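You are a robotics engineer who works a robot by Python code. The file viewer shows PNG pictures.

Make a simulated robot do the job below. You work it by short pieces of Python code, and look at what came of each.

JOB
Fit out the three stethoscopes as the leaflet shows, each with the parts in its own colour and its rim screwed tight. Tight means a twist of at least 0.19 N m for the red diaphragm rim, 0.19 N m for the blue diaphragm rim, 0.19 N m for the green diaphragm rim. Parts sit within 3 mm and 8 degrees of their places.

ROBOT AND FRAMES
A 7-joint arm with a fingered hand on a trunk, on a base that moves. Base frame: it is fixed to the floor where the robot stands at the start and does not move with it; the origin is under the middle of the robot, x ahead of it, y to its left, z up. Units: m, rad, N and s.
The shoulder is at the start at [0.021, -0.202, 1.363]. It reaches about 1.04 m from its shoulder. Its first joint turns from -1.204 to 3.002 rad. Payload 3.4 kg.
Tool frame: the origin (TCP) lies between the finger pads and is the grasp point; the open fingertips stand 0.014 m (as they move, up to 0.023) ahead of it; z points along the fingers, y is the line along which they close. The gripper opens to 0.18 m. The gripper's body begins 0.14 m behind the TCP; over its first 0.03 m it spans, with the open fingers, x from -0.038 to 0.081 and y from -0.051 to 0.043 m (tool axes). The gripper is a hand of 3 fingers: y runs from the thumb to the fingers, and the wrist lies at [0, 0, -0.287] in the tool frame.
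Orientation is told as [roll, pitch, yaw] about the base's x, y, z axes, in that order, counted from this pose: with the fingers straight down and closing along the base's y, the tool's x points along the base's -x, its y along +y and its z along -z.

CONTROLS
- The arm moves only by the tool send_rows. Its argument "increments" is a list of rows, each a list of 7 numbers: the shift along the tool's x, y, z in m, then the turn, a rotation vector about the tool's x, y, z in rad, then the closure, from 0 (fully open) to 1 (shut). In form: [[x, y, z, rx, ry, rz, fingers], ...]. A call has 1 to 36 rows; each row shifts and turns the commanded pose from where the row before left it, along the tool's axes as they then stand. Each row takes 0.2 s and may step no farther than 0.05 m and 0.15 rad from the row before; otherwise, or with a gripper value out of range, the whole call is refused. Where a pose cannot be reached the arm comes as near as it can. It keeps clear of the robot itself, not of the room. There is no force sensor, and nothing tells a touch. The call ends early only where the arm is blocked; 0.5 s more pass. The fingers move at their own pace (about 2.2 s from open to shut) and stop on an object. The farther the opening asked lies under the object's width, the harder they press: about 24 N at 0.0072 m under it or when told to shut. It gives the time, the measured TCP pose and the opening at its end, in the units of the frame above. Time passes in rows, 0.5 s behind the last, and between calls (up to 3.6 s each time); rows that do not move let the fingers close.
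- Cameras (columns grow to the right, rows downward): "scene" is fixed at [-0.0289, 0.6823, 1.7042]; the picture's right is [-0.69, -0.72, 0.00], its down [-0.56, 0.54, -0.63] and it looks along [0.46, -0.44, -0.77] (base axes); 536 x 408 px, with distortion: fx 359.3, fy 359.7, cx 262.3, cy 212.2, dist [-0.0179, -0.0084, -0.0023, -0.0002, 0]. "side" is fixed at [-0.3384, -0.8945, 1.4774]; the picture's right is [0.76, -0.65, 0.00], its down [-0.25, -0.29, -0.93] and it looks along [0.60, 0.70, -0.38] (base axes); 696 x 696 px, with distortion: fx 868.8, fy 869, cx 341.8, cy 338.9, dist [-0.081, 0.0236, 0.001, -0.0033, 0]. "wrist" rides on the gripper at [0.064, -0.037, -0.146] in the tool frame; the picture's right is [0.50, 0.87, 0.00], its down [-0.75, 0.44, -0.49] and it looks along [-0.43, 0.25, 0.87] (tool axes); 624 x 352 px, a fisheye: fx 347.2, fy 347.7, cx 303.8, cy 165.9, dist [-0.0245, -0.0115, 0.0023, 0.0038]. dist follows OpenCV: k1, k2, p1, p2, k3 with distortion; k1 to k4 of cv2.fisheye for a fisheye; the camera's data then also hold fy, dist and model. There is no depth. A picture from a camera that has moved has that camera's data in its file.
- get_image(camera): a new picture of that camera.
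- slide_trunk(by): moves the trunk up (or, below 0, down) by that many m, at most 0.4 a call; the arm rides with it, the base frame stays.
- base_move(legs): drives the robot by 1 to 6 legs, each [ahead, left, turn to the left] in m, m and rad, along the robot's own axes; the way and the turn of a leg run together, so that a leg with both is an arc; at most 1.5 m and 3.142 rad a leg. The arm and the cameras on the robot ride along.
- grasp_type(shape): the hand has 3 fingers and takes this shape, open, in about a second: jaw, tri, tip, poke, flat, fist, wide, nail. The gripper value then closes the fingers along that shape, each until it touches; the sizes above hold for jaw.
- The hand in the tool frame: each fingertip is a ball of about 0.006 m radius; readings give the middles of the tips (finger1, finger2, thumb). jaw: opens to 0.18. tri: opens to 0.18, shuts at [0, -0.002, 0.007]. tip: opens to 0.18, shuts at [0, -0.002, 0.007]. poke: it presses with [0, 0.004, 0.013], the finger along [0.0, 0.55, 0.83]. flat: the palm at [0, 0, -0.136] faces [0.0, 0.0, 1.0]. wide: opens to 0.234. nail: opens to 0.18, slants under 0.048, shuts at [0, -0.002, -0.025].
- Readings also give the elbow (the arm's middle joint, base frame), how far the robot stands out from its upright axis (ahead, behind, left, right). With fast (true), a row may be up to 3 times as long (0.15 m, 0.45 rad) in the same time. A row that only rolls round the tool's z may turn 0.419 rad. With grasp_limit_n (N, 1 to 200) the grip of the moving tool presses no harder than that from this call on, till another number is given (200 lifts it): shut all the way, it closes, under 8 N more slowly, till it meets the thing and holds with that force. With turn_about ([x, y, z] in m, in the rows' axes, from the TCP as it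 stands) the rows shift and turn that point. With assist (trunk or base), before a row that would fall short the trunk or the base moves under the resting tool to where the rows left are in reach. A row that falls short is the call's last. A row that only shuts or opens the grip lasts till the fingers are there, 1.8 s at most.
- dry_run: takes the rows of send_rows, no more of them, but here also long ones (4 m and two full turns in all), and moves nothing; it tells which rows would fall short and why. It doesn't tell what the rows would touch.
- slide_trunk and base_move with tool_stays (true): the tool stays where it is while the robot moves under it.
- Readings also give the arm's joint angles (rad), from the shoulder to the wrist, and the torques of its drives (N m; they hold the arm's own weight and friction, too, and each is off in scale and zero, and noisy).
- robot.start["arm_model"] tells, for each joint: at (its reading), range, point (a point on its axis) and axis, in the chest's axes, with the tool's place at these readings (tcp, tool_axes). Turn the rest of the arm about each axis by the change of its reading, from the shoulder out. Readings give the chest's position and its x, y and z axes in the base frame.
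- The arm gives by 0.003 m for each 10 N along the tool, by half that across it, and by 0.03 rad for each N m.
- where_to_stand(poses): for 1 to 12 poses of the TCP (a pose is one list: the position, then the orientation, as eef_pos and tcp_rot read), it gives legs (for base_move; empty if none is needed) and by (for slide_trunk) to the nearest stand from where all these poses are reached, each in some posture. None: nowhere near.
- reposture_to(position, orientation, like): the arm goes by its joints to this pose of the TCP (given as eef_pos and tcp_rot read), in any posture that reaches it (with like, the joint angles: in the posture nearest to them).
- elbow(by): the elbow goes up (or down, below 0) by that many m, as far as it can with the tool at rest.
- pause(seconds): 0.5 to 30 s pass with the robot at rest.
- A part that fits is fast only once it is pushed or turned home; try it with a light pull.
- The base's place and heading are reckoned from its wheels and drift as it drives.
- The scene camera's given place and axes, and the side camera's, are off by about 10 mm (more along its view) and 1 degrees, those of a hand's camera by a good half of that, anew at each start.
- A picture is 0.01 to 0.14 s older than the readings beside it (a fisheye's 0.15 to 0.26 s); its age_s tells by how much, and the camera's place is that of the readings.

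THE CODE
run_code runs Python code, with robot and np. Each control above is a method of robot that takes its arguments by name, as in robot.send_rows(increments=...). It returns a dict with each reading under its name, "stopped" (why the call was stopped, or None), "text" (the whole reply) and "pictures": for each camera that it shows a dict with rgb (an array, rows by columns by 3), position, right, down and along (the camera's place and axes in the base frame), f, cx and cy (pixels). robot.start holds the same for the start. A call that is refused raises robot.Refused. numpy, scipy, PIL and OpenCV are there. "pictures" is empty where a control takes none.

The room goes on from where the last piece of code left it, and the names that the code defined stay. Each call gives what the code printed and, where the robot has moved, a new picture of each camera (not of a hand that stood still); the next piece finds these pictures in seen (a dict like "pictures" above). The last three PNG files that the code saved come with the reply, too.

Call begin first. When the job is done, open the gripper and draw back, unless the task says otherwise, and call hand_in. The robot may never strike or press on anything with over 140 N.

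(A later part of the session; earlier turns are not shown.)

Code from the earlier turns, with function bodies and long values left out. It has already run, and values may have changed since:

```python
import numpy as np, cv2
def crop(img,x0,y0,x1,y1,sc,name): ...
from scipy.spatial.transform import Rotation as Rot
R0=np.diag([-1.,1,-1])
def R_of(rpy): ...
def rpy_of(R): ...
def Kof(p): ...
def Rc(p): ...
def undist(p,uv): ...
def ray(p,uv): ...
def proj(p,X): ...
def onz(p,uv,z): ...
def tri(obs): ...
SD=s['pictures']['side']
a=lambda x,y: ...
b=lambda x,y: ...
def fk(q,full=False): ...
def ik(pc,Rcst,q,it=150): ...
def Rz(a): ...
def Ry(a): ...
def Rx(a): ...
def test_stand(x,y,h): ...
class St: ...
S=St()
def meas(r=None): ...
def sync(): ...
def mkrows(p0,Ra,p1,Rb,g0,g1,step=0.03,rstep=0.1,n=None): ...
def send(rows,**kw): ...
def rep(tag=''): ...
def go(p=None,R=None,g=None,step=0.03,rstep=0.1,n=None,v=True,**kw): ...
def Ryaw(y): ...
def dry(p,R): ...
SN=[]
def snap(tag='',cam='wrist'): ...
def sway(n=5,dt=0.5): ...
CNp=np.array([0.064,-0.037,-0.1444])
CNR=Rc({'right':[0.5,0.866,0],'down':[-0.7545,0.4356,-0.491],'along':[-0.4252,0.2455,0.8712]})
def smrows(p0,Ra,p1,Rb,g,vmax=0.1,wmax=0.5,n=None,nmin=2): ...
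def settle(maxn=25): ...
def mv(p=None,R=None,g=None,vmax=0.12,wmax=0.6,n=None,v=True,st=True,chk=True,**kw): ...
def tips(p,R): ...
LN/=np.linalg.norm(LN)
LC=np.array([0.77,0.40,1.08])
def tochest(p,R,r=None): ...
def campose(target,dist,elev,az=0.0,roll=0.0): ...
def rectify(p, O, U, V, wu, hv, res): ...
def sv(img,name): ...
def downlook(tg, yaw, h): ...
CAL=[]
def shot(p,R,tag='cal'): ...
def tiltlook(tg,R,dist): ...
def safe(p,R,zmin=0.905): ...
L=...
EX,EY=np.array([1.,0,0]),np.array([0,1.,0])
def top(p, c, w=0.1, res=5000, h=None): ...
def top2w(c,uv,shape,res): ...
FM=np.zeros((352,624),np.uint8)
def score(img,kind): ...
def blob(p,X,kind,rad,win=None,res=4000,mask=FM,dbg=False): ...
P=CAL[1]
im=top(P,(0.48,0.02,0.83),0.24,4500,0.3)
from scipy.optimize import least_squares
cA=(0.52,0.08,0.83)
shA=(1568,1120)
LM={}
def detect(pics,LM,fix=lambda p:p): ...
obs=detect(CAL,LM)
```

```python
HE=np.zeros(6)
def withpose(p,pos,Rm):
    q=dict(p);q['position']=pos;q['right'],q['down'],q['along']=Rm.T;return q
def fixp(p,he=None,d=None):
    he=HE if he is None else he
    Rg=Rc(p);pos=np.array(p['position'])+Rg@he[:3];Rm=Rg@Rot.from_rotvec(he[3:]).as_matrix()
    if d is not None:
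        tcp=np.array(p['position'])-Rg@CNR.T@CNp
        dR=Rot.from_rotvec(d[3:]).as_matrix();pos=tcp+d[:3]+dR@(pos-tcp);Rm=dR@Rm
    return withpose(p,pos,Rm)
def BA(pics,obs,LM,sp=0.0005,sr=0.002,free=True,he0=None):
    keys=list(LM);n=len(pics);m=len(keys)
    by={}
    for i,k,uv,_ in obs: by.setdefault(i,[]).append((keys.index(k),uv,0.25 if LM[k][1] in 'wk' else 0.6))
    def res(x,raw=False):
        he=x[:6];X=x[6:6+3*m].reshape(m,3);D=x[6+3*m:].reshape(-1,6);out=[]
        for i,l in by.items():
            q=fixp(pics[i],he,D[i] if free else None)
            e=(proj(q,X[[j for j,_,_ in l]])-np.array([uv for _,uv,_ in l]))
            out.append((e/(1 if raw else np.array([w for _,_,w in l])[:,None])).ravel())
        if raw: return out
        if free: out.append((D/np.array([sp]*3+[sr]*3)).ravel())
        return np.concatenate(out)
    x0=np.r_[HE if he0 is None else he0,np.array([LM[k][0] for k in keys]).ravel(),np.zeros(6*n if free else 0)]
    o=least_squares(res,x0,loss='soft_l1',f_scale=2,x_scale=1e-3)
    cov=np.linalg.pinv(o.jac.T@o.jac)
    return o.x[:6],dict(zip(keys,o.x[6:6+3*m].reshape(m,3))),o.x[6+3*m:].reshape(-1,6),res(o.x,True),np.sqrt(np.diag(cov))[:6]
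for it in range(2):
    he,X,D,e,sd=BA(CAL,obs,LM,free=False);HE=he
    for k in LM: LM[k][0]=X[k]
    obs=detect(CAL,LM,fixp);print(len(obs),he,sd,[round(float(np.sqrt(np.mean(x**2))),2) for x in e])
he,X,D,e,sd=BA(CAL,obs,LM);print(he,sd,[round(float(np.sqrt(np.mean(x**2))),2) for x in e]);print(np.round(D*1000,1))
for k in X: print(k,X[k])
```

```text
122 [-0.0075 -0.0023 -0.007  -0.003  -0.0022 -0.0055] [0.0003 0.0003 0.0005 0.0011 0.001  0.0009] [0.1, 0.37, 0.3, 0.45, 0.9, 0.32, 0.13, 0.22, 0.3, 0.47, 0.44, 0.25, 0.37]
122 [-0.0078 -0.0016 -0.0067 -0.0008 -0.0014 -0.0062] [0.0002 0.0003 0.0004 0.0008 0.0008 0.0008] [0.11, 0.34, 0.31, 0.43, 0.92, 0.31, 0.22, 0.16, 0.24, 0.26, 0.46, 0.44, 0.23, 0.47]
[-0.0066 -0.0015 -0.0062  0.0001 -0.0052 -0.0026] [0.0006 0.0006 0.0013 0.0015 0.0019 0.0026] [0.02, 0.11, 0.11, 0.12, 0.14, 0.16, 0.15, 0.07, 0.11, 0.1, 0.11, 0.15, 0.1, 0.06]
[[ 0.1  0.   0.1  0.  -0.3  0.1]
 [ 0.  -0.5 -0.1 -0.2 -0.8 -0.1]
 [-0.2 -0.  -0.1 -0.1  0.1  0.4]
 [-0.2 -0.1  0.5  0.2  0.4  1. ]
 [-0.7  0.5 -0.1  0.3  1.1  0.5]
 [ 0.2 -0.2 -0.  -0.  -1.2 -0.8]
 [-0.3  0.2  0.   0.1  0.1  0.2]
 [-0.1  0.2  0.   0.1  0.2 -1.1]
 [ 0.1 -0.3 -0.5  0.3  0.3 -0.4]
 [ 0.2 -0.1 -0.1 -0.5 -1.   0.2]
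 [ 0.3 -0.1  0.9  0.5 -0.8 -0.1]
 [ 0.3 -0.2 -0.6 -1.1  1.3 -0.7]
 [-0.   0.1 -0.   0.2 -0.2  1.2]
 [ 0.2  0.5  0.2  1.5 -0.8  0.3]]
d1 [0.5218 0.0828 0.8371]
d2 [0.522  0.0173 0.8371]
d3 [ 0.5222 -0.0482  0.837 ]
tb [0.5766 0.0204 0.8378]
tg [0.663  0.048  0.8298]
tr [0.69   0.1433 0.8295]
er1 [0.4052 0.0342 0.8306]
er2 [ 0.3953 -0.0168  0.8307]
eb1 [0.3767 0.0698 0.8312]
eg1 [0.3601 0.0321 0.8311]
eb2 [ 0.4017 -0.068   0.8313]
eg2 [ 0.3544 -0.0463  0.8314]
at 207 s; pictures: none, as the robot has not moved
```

```python
HE=he.copy()
for k in LM: LM[k][0]=X[k]
Cs=[];Rs=[]
for p in SN[2:]:
    pt,Rt=meas(p['last']);Cs.append(Rt.T@(p['position']-pt));Rs.append(Rot.from_matrix(CNR.T@Rt.T@Rc(p)).as_rotvec())
Cs=np.array(Cs);Rs=np.array(Rs);print(np.round(np.c_[Cs,Rs]*1000,1));print(Cs.mean(0),Cs.std(0),Rs.mean(0),Rs.std(0))
```

```text
[[  64.7  -35.6 -144.3   -0.9   -0.9   -0.6]
 [  62.9  -36.4 -142.9   -2.2   -1.4   -0.8]
 [  63.7  -36.3 -142.5   -1.3    0.     0.6]
 [  64.   -36.1 -142.9   -2.1   -1.1    1.9]
 [  63.8  -36.3 -144.2   -0.4   -0.4    0.7]
 [  64.1  -35.8 -142.4   -0.9   -1.6    1.2]
 [  63.3  -37.4 -143.6   -1.    -0.2   -0.2]
 [  63.3  -36.6 -143.8   -0.1    0.4   -2.4]
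 [  62.8  -36.9 -143.9   -1.4    0.1   -2.9]
 [  63.5  -38.8 -143.7   -0.9   -1.4    2.7]
 [  64.1  -38.5 -144.3   -1.3   -2.1    1.7]
 [  64.5  -36.5 -145.    -1.9    1.4    0. ]
 [  66.5  -36.7 -144.3   -2.6    0.4   -0. ]
 [  66.3  -35.9 -145.    -2.5    2.6   -4.1]
 [  64.7  -36.3 -145.4   -1.8    0.7    0.5]
 [  65.6  -36.5 -143.8   -2.6    0.2   -0.1]
 [  63.9  -36.4 -143.4   -3.7    0.2    0.4]
 [  65.5  -36.9 -145.     1.4   -0.9    0.6]
 [  64.3  -36.7 -144.4   -3.1   -0.1    0.7]
 [  63.1  -38.2 -143.5   -1.7   -0.4    0.6]]
[ 0.0642 -0.0368 -0.1439] [0.001  0.0008 0.0008] [-0.0016 -0.0002  0.    ] [0.0011 0.0011 0.0016]
at 207 s; pictures: none, as the robot has not moved
```

```python
dRfix=R0@R_of([0.007,0.003,0]).T
def fixcmd(p,R): return np.array([0.4,0.1,1.17])+dRfix@(p-np.array([0.4003,0.0999,1.1704])),dRfix@R
cm=[downlook(*a_) for a_ in [((0.54,0.21,0.86),0.3,0.08),((0.52,0.04,0.83),0.3,0.10),((0.40,0.02,0.83),0.3,0.10),((0.45,0.02,0.83),1.05,0.10),((0.55,0.03,0.83),1.05,0.10),((0.52,0.05,0.83),2.0,0.10)]]+[x for i,x in enumerate(L) if i not in (3,5)]
out=[]
for (pc_,Rc_),P,d in zip(cm,CAL,D):
    pc_,Rc_=fixcmd(pc_,Rc_);P['cmd']=(pc_,Rc_)
    pt,Rt=meas(P['last']);Rg=Rc(P)@CNR.T;tg=P['position']-Rg@CNp
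    out.append(np.r_[pt-pc_,Rot.from_matrix(Rt@Rc_.T).as_rotvec(),tg-pc_,Rot.from_matrix(Rg@Rc_.T).as_rotvec(),tg+d[:3]-pc_])
out=np.array(out)*1000;print(np.round(out,1));print(out.mean(0).round(1));print(out.std(0).round(2))
S.p,S.R=fixcmd(S.p,S.R)
```

```text
[[ 0.  -2.2  0.1  2.9  2.8 -3.   1.  -2.3 -0.7  3.4  1.9 -3.   1.  -2.2 -0.6]
 [ 0.9 -1.   0.8  2.9  2.8 -3.   1.4 -0.4  0.2  2.4  2.1 -0.8  1.4 -0.9  0.1]
 [ 0.2 -2.1  0.9  2.9  2.8 -3.   1.4 -1.6  0.5  3.   0.8 -0.4  1.3 -1.6  0.4]
 [-0.2 -0.5  0.5  2.4  1.   2.   1.8 -0.8 -0.1  3.3  1.1 -1.   1.6 -0.9  0.3]
 [-0.3 -0.7  0.7  2.4  1.   2.   1.4 -1.4  0.7  3.8 -0.  -0.5  0.6 -0.8  0.6]
 [ 1.  -0.2  0.2  1.4 -4.  -3.   0.4 -0.9  1.   1.5 -1.7 -2.4  0.6 -1.1  0.9]
 [ 0.5 -0.3 -0.3  4.  -3.3  1.   2.3 -1.7 -0.1  3.4 -0.7  1.2  2.  -1.5 -0.1]
 [-0.7  0.1 -0.9  3.  -0.1 -1.8  2.  -0.4 -0.1  0.7  1.1  3.1  1.9 -0.2 -0.1]
 [ 0.4 -1.  -0.6  2.2 -0.4  1.2  1.4 -0.9  0.5  0.5 -1.4  1.1  1.5 -1.2 -0. ]
 [ 0.5 -0.6 -0.3  7.   3.   0.2  1.7 -1.3 -0.7  5.5  5.2  0.4  2.  -1.4 -0.7]
 [ 0.8 -0.8 -0.5 -1.5 -0.3  3.6  0.3 -0.2 -1.4  1.6  1.7  4.5  0.6 -0.3 -0.5]
 [ 1.8  0.2  0.1  3.2 -3.2  0.1  1.2 -1.3  0.1  1.8 -3.3 -1.   1.5 -1.5 -0.5]
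 [ 1.3 -1.  -0.7  0.8 -0.5 -0.5  0.9 -0.7 -0.7  3.8 -0.5 -1.2  0.9 -0.6 -0.7]
 [-0.  -1.5  0.1 -0.7 -2.5 -0.   1.4 -2.2 -0.7  0.5 -3.8 -0.7  1.7 -1.7 -0.5]]
[ 0.4 -0.8  0.   2.3 -0.1 -0.3  1.3 -1.1 -0.1  2.5  0.2 -0.   1.3 -1.1 -0.1]
[0.64 0.7  0.57 1.96 2.36 2.11 0.53 0.62 0.64 1.42 2.26 1.92 0.49 0.55 0.5 ]
at 207 s; pictures: none, as the robot has not moved
```

```python
def grip(g,n=1,v=True,**kw):
    r=send([[0,0,0,0,0,0,float(g)]]*n,**kw)
    r=robot.pause(seconds=0.6);S.r=r
    if v: print('g',g,'w',r['gripper_width'],r['fingertips'])
    return r
def snap(tag='',cam='wrist'):
    r=robot.get_image(camera=cam); p=dict(r['pictures'][cam]); p['tag']=tag
    p['last']={k:v for k,v in S.r.items() if k!='pictures'};p['cmd']=(S.p.copy(),S.R.copy())
    SN.append(p); return p
def mosaic(imgs,name,cols=3,sc=1):
    imgs=[cv2.resize(i,None,fx=sc,fy=sc,interpolation=cv2.INTER_LANCZOS4) if sc!=1 else i for i in imgs]
    h=max(i.shape[0] for i in imgs);w=max(i.shape[1] for i in imgs);rows=(len(imgs)+cols-1)//cols
    M=np.zeros((rows*h,cols*w,3),np.uint8)
    for k,i in enumerate(imgs): M[(k//cols)*h:(k//cols)*h+i.shape[0],(k%cols)*w:(k%cols)*w+i.shape[1]]=i
    sv(M,name)
mv([0.36,-0.08,0.97],Ryaw(0.35))
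I=[];J=[];JAW={}
for g in [0.5,0.7,0.76,0.85,0.93,1.0]:
    grip(g,2);P=snap('jaw');Q=snap('jaw','side');JAW[g]=P
    I.append(P['rgb'][60:280,190:430]);u=proj(Q,S.p).astype(int);J.append(Q['rgb'][u[1]-110:u[1]+30,u[0]-60:u[0]+70])
mosaic(I,'a.png',3,2.2);mosaic(J,'b.png',3,3.6)
```

```text
s2 t 211.6 pos [ 0.3609 -0.0818  0.971 ] rpy [0.    0.001 0.346] err mm [ 0.9 -1.8  1. ] rot [-0.     0.001 -0.004] w 0.1797 q [ 1.19  1.58 -1.46  2.02 -1.7   1.32  1.69]
g 0.5 w 0.0899 [[0.0452, 0.0256, 0.0069], [-0.0442, 0.0259, 0.0075], [-0.0005, -0.0509, 0.0073]]
g 0.7 w 0.0534 [[0.0281, 0.016, 0.007], [-0.0284, 0.0155, 0.0073], [0.0003, -0.0323, 0.0068]]
g 0.76 w 0.0428 [[0.0244, 0.0143, 0.0084], [-0.0233, 0.0145, 0.0068], [0.0005, -0.0274, 0.007]]
g 0.85 w 0.0267 [[0.017, 0.0099, 0.0072], [-0.0171, 0.0101, 0.0067], [0.0004, -0.0194, 0.0075]]
g 0.93 w 0.0125 [[0.0107, 0.0064, 0.0072], [-0.0117, 0.0063, 0.0067], [-0.0005, -0.0123, 0.0075]]
g 1.0 w 0.0 [[0.0042, 0.0032, 0.0072], [-0.0032, 0.0029, 0.0068], [-0.0004, -0.0014, 0.0046]]
at 223 s; pictures: scene, wrist, side, a.png, b.png
```

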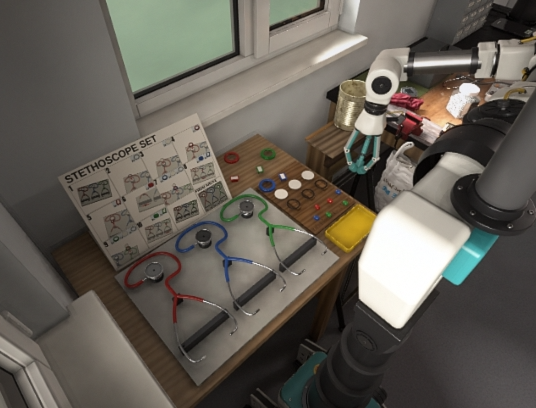

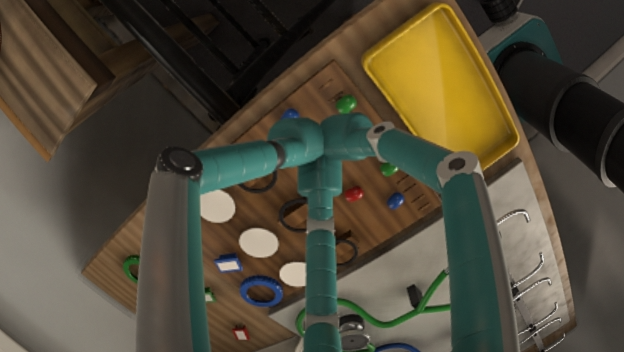

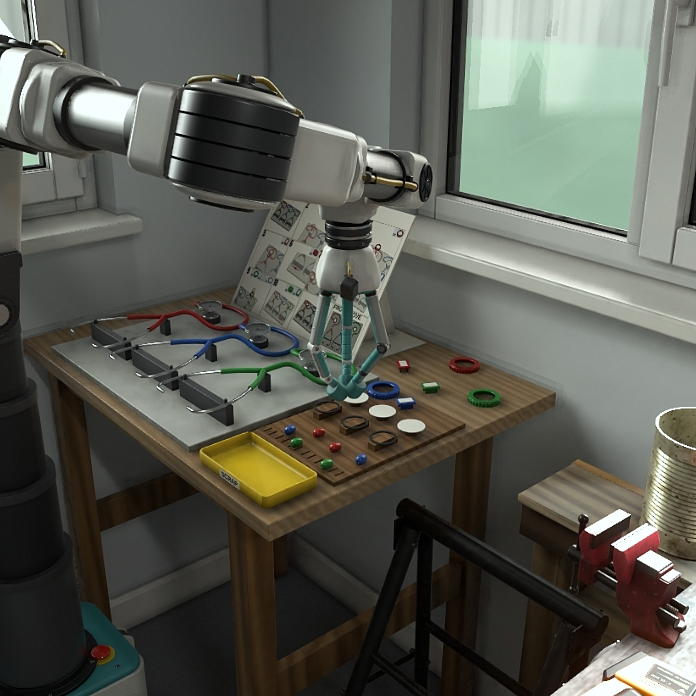

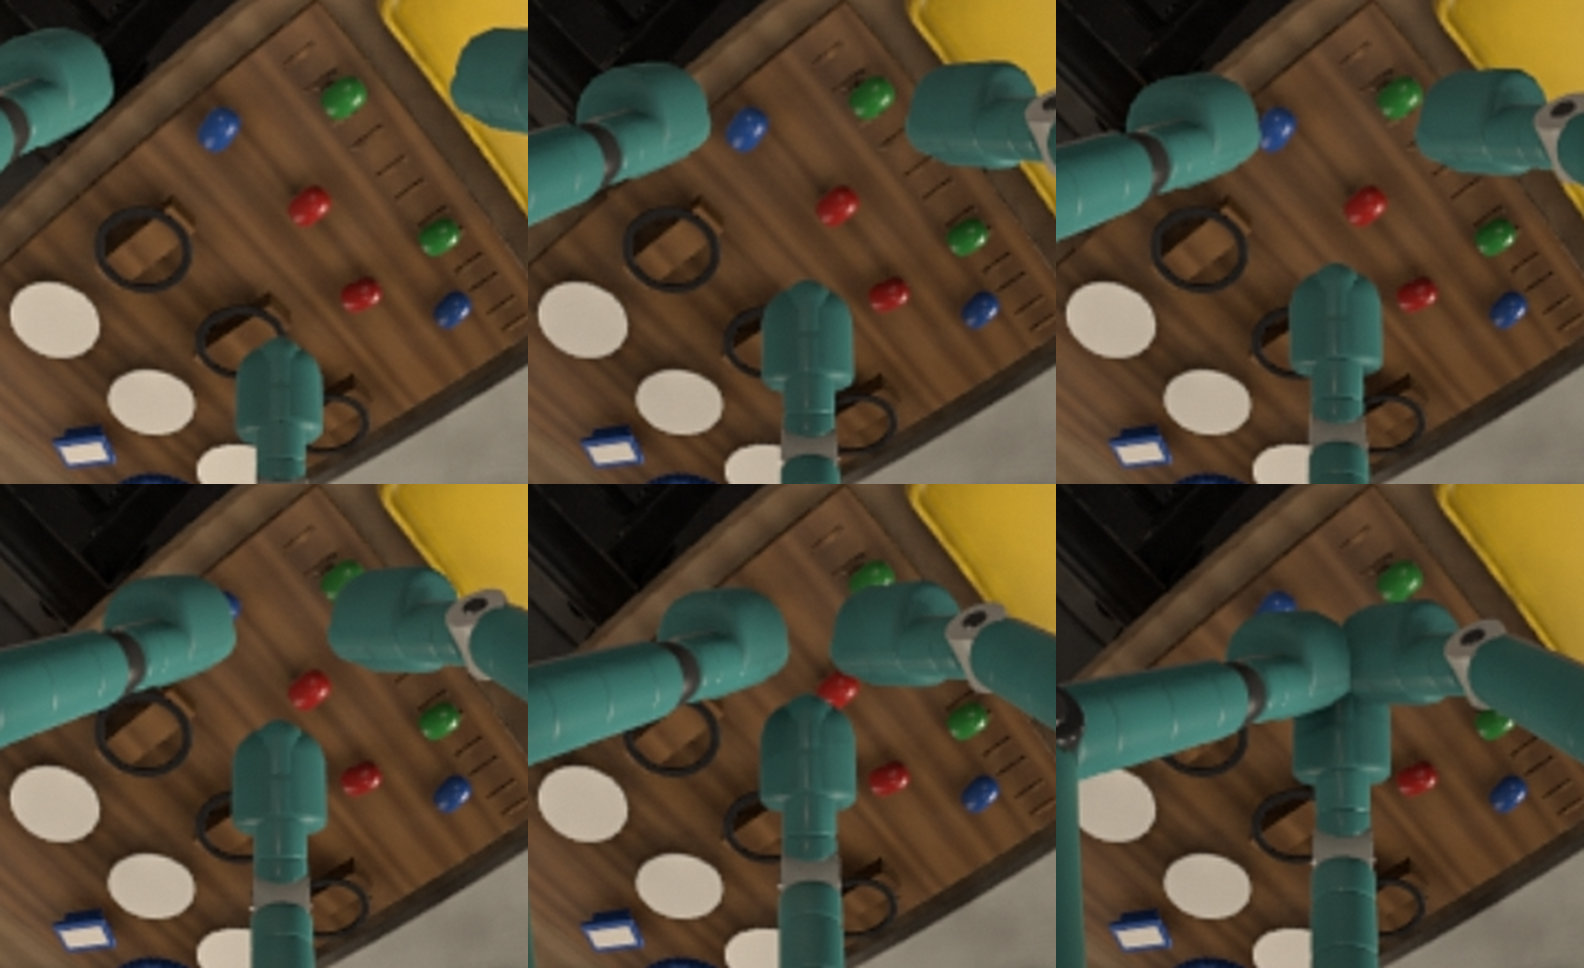

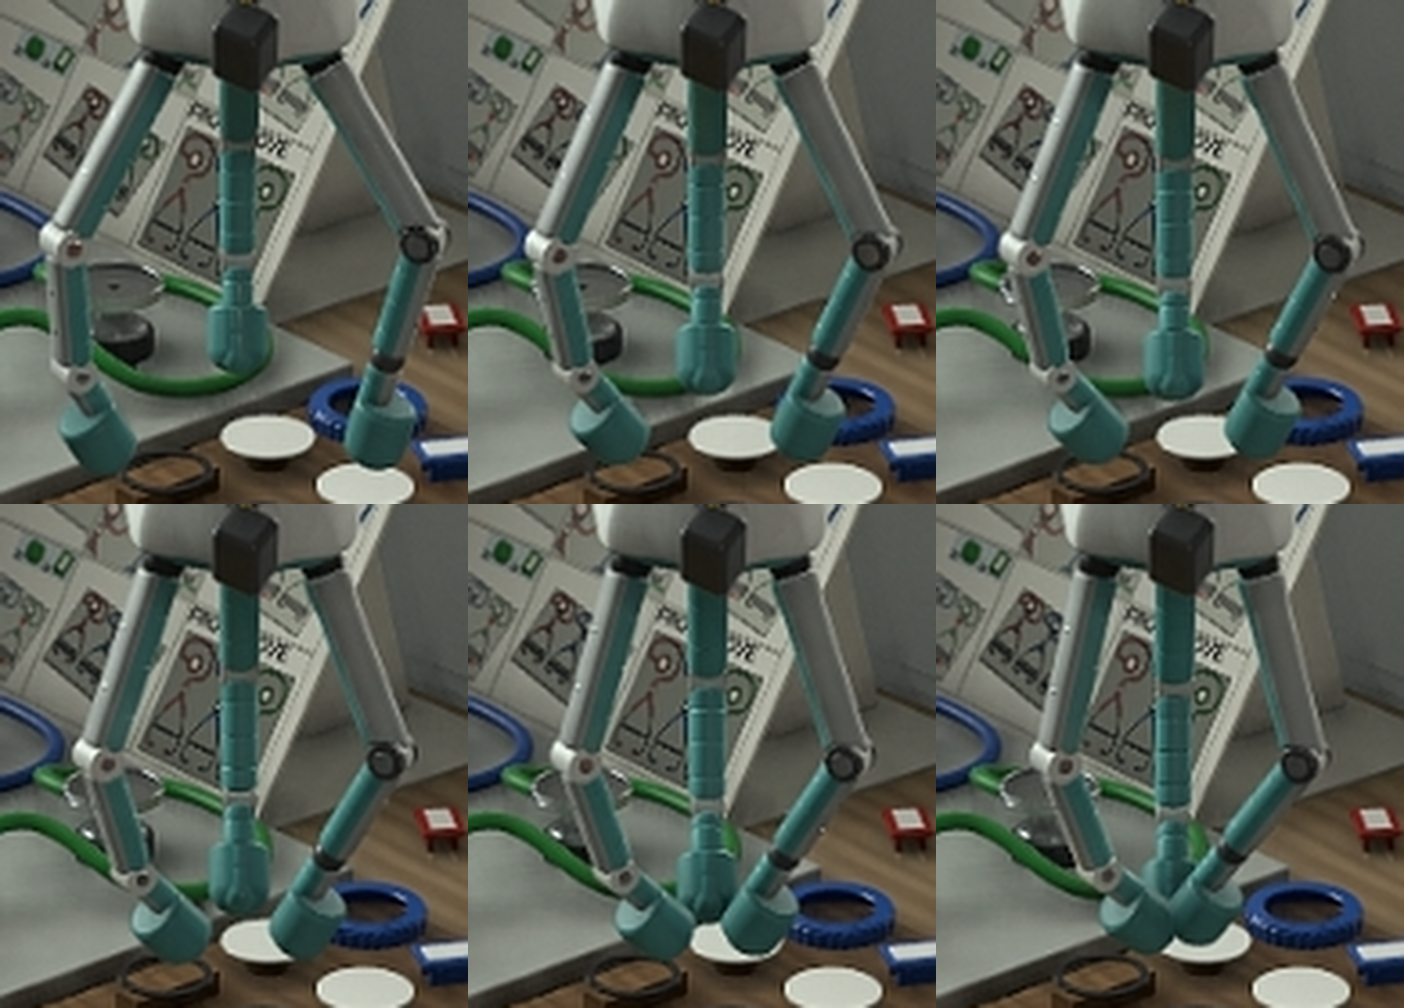

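```python
grip(0.76,2)
mv([0.36,-0.10,1.2],Ryaw(0.35))
tp=np.array([0.14,-0.40,1.26]);vd=tp-SD['position'];vd/=np.linalg.norm(vd)
az=np.arctan2(vd[1],vd[0]);el=np.arcsin(-vd[2]);print(az,el)
# tool x along the view (thumb in profile); z perpendicular to the view
Rv=Rz(az)@Ry(el)@R0
print(dry(tp,Rv));print(dry(tp,Rv@Rz(1.047)))
```

```text
g 0.76 w 0.0441 [[0.024, 0.0138, 0.0072], [-0.0234, 0.0143, 0.0071], [-0.0003, -0.0281, 0.0065]]
s1 t 230.0 pos [ 0.3604 -0.1008  1.1988] rpy [0.    0.001 0.346] err mm [ 0.4 -0.8 -1.2] rot [-0.     0.001 -0.004] w 0.0441 q [ 1.42  1.58 -1.06  1.97 -1.43  1.9   1.64]
0.8019451163946428 0.3060436977903803
every row is in reach
fingertips at the last pose, as now bent (base frame): [[0.113, -0.409, 1.26], [0.145, -0.376, 1.245], [0.16, -0.422, 1.253]]
every row is in reach
fingertips at the last pose, as now bent (base frame): [[0.119, -0.382, 1.253], [0.165, -0.395, 1.246], [0.133, -0.428, 1.26]]
at 230 s; pictures: scene, wrist, side
```

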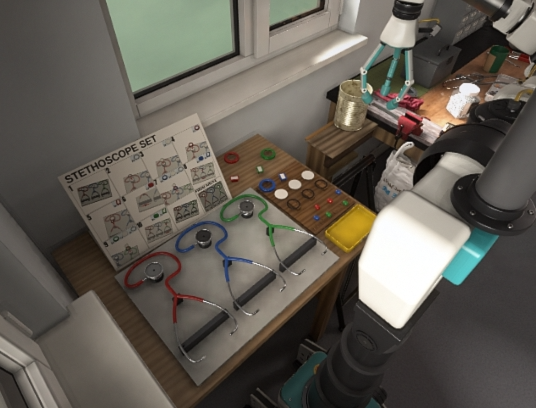

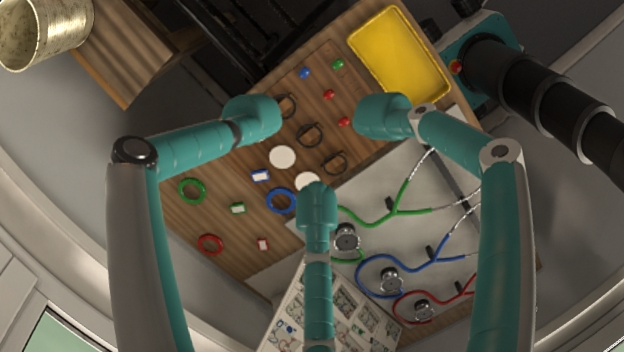

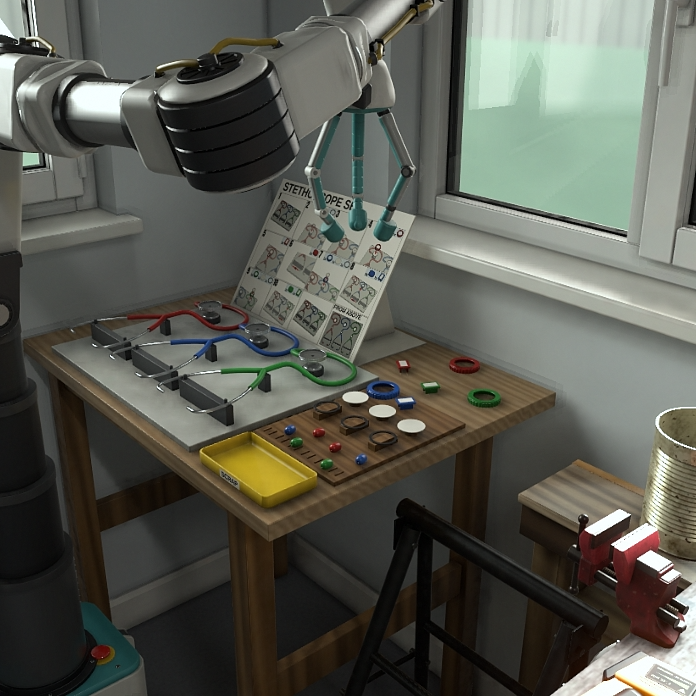

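```python
mv(tp,Rv)
def prof(Q,w=0.13,h=0.09,res=5000,zc=-0.01):
    im=rectify(Q,S.p+S.R[:,2]*zc,-S.R[:,1],S.R[:,2],w,h,res).copy()
    H,W_=im.shape[:2]
    for t in S.r['fingertips']:
        Xw=S.p+S.R@np.array(t);d=Xw-Q['position'];n_=S.R[:,0];Xp=Q['position']+d*((S.p-Q['position'])@n_)/(d@n_);l=S.R.T@(Xp-S.p)
        cv2.circle(im,(int(W_/2-l[1]*res),int(H/2+(l[2]-zc)*res)),int(0.006*res),(255,255,0),1)
    return im
I=[]
PROF={}
for g in [0.5,0.7,0.76,0.85,0.93,0.97]:
    grip(g,2);Q=snap('jaw','side');PROF['jaw',g]=Q;I.append(prof(Q))
mosaic(I,'a.png',2)
```

```text
s1 t 237.3 pos [ 0.1404 -0.4007  1.2602] rpy [-0.001  0.304  0.798] err mm [ 0.4 -0.7  0.2] rot [ 0.001 -0.002 -0.004] w 0.0441 q [ 0.9   2.27 -0.93  1.6  -1.46  1.71  0.23]
g 0.5 w 0.089 [[0.0439, 0.0261, 0.0073], [-0.0438, 0.0257, 0.0066], [-0.0003, -0.0508, 0.0073]]
g 0.7 w 0.0544 [[0.0284, 0.0167, 0.0066], [-0.028, 0.0155, 0.0073], [0.0009, -0.0342, 0.0071]]
g 0.76 w 0.0442 [[0.024, 0.0141, 0.0067], [-0.0235, 0.0136, 0.0076], [0.0001, -0.0283, 0.0066]]
g 0.85 w 0.0273 [[0.0171, 0.0093, 0.007], [-0.0172, 0.0103, 0.0062], [0.0002, -0.02, 0.0077]]
g 0.93 w 0.0125 [[0.0112, 0.0061, 0.0079], [-0.0107, 0.0054, 0.0068], [0.0, -0.0128, 0.008]]
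g 0.97 w 0.0053 [[0.0068, 0.0038, 0.0076], [-0.0073, 0.0039, 0.0075], [-0.0007, -0.0089, 0.0069]]
at 248 s; pictures: scene, wrist, side, a.png
```

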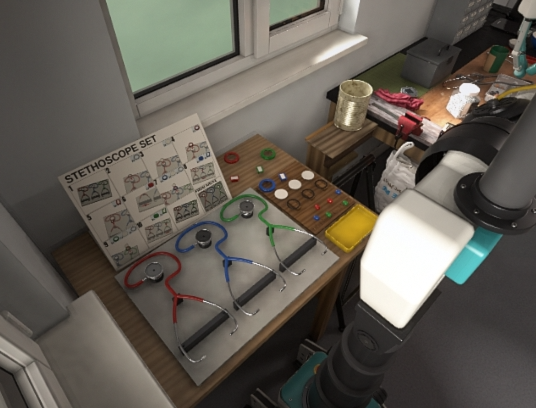

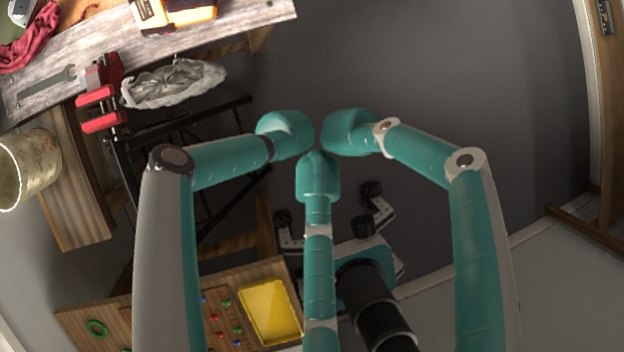

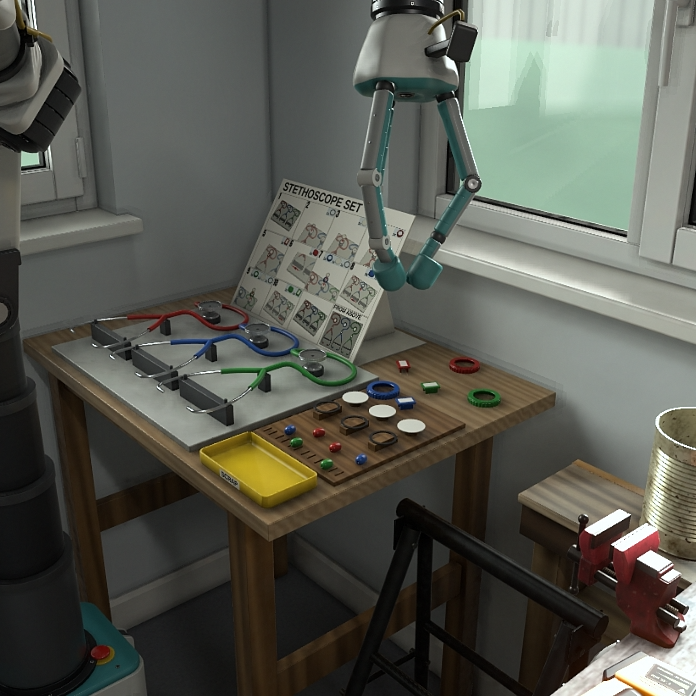

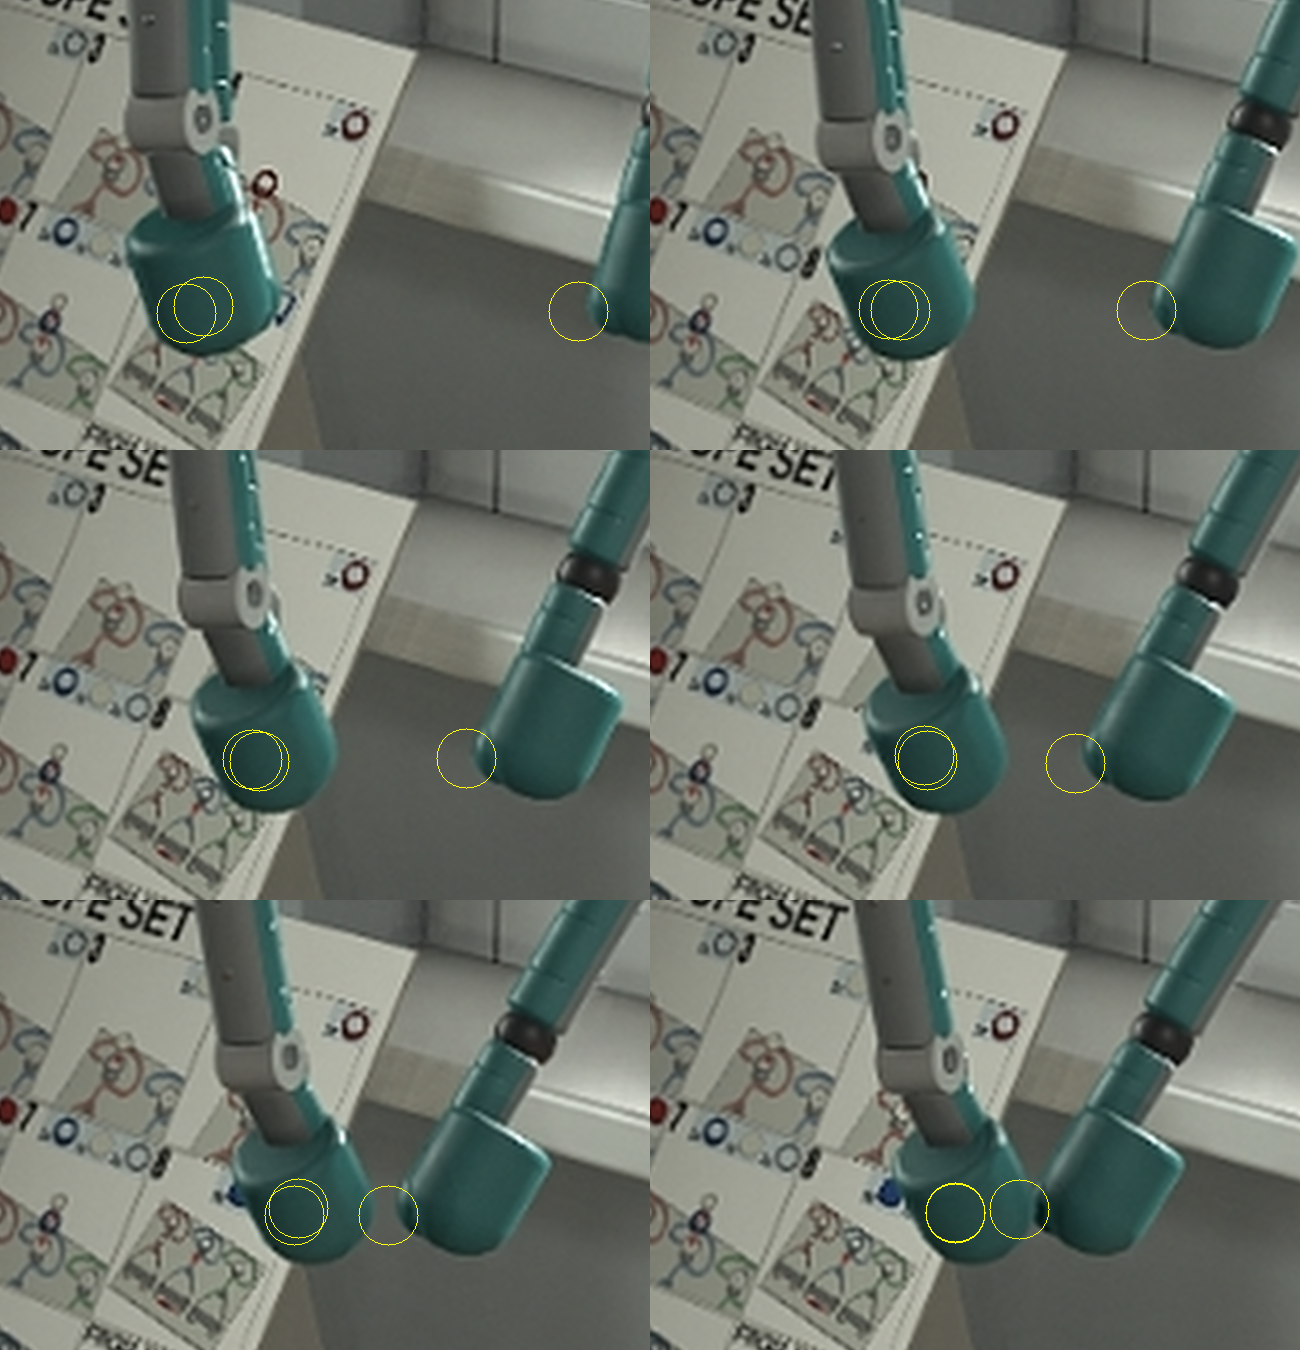

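```python
def shape(sh):
    r=robot.grasp_type(shape=sh);S.r=r;S.g=0.0;print(sh,r['gripper_width'],r['fingertips'],r['stopped'])
def prof(Q,w=0.13,h=0.09,res=5000,zc=-0.01,off=0.0075):
    im=rectify(Q,S.p+S.R[:,2]*zc-S.R[:,1]*off,-S.R[:,1],S.R[:,2],w,h,res).copy()
    H,W_=im.shape[:2]
    for t in S.r['fingertips']:
        Xw=S.p+S.R@np.array(t);d=Xw-Q['position'];n_=S.R[:,0];Xp=Q['position']+d*((S.p-Q['position'])@n_)/(d@n_);l=S.R.T@(Xp-S.p)
        cv2.circle(im,(int(W_/2-l[1]*res),int(H/2+(l[2]-zc)*res)),int(0.006*res),(255,255,0),1)
    return im
shape('nail');I=[];J=[]
for g in [0.65,0.73,0.78,0.85,0.92,0.98]:
    grip(g,2);Q=snap('nail','side');PROF['nail',g]=Q;I.append(prof(Q,zc=-0.02));P=snap('nail');J.append(P['rgb'][60:280,190:430])
mosaic(I,'a.png',2);mosaic(J,'b.png',3,2.2)
I=[]
for sh in ['tip','tri']:
    shape(sh)
    for g in [0.7,0.76,0.93]:
        grip(g,2);Q=snap(sh,'side');PROF[sh,g]=Q;I.append(prof(Q))
mosaic(I,'c.png',2)
```

```text
nail 0.1799 [[0.0828, 0.0477, 0.0082], [-0.0823, 0.0476, 0.0078], [0.0003, -0.0946, 0.008]] None
g 0.65 w 0.0631 [[0.0337, 0.0187, -0.0051], [-0.0331, 0.0189, -0.0038], [-0.0004, -0.038, -0.0043]]
g 0.73 w 0.0484 [[0.026, 0.0155, -0.024], [-0.0264, 0.0154, -0.0244], [-0.0006, -0.0287, -0.0239]]
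g 0.78 w 0.0392 [[0.0218, 0.0127, -0.0247], [-0.0212, 0.0129, -0.0251], [0.0006, -0.0266, -0.0249]]
g 0.85 w 0.0272 [[0.0172, 0.0094, -0.0247], [-0.0171, 0.0101, -0.0242], [0.0001, -0.0199, -0.025]]
g 0.92 w 0.0144 [[0.0117, 0.0069, -0.0255], [-0.0123, 0.0057, -0.0249], [-0.0004, -0.0126, -0.0258]]
g 0.98 w 0.0029 [[0.0082, 0.0038, -0.0253], [-0.0062, 0.0037, -0.025], [0.0001, -0.0082, -0.0253]]
tip 0.1762 [[0.0795, 0.0464, 0.0079], [-0.079, 0.0457, 0.0081], [-0.0003, -0.0944, 0.0065]] None
g 0.7 w 0.0533 [[0.0273, 0.0164, 0.0067], [-0.0284, 0.0156, 0.0073], [-0.0003, -0.0326, 0.0068]]
g 0.76 w 0.0439 [[0.0258, 0.0133, 0.0068], [-0.0245, 0.0136, 0.0066], [-0.0002, -0.0278, 0.0067]]
g 0.93 w 0.0131 [[0.0106, 0.0057, 0.0069], [-0.0107, 0.0057, 0.0063], [-0.0003, -0.0132, 0.0068]]
tri 0.1796 [[0.0829, 0.047, 0.0079], [-0.0818, 0.048, 0.0079], [-0.0001, -0.0961, 0.0081]] None
g 0.7 w 0.0528 [[0.0274, 0.0161, 0.0067], [-0.0291, 0.0167, 0.0065], [-0.0001, -0.0327, 0.0072]]
g 0.76 w 0.0426 [[0.0242, 0.0137, 0.0068], [-0.0241, 0.0137, 0.0075], [0.0001, -0.0271, 0.0074]]
g 0.93 w 0.0118 [[0.0104, 0.0054, 0.007], [-0.0102, 0.0063, 0.0075], [-0.0006, -0.0133, 0.0085]]
at 276 s; pictures: scene, wrist, side, a.png, b.png, c.png
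```

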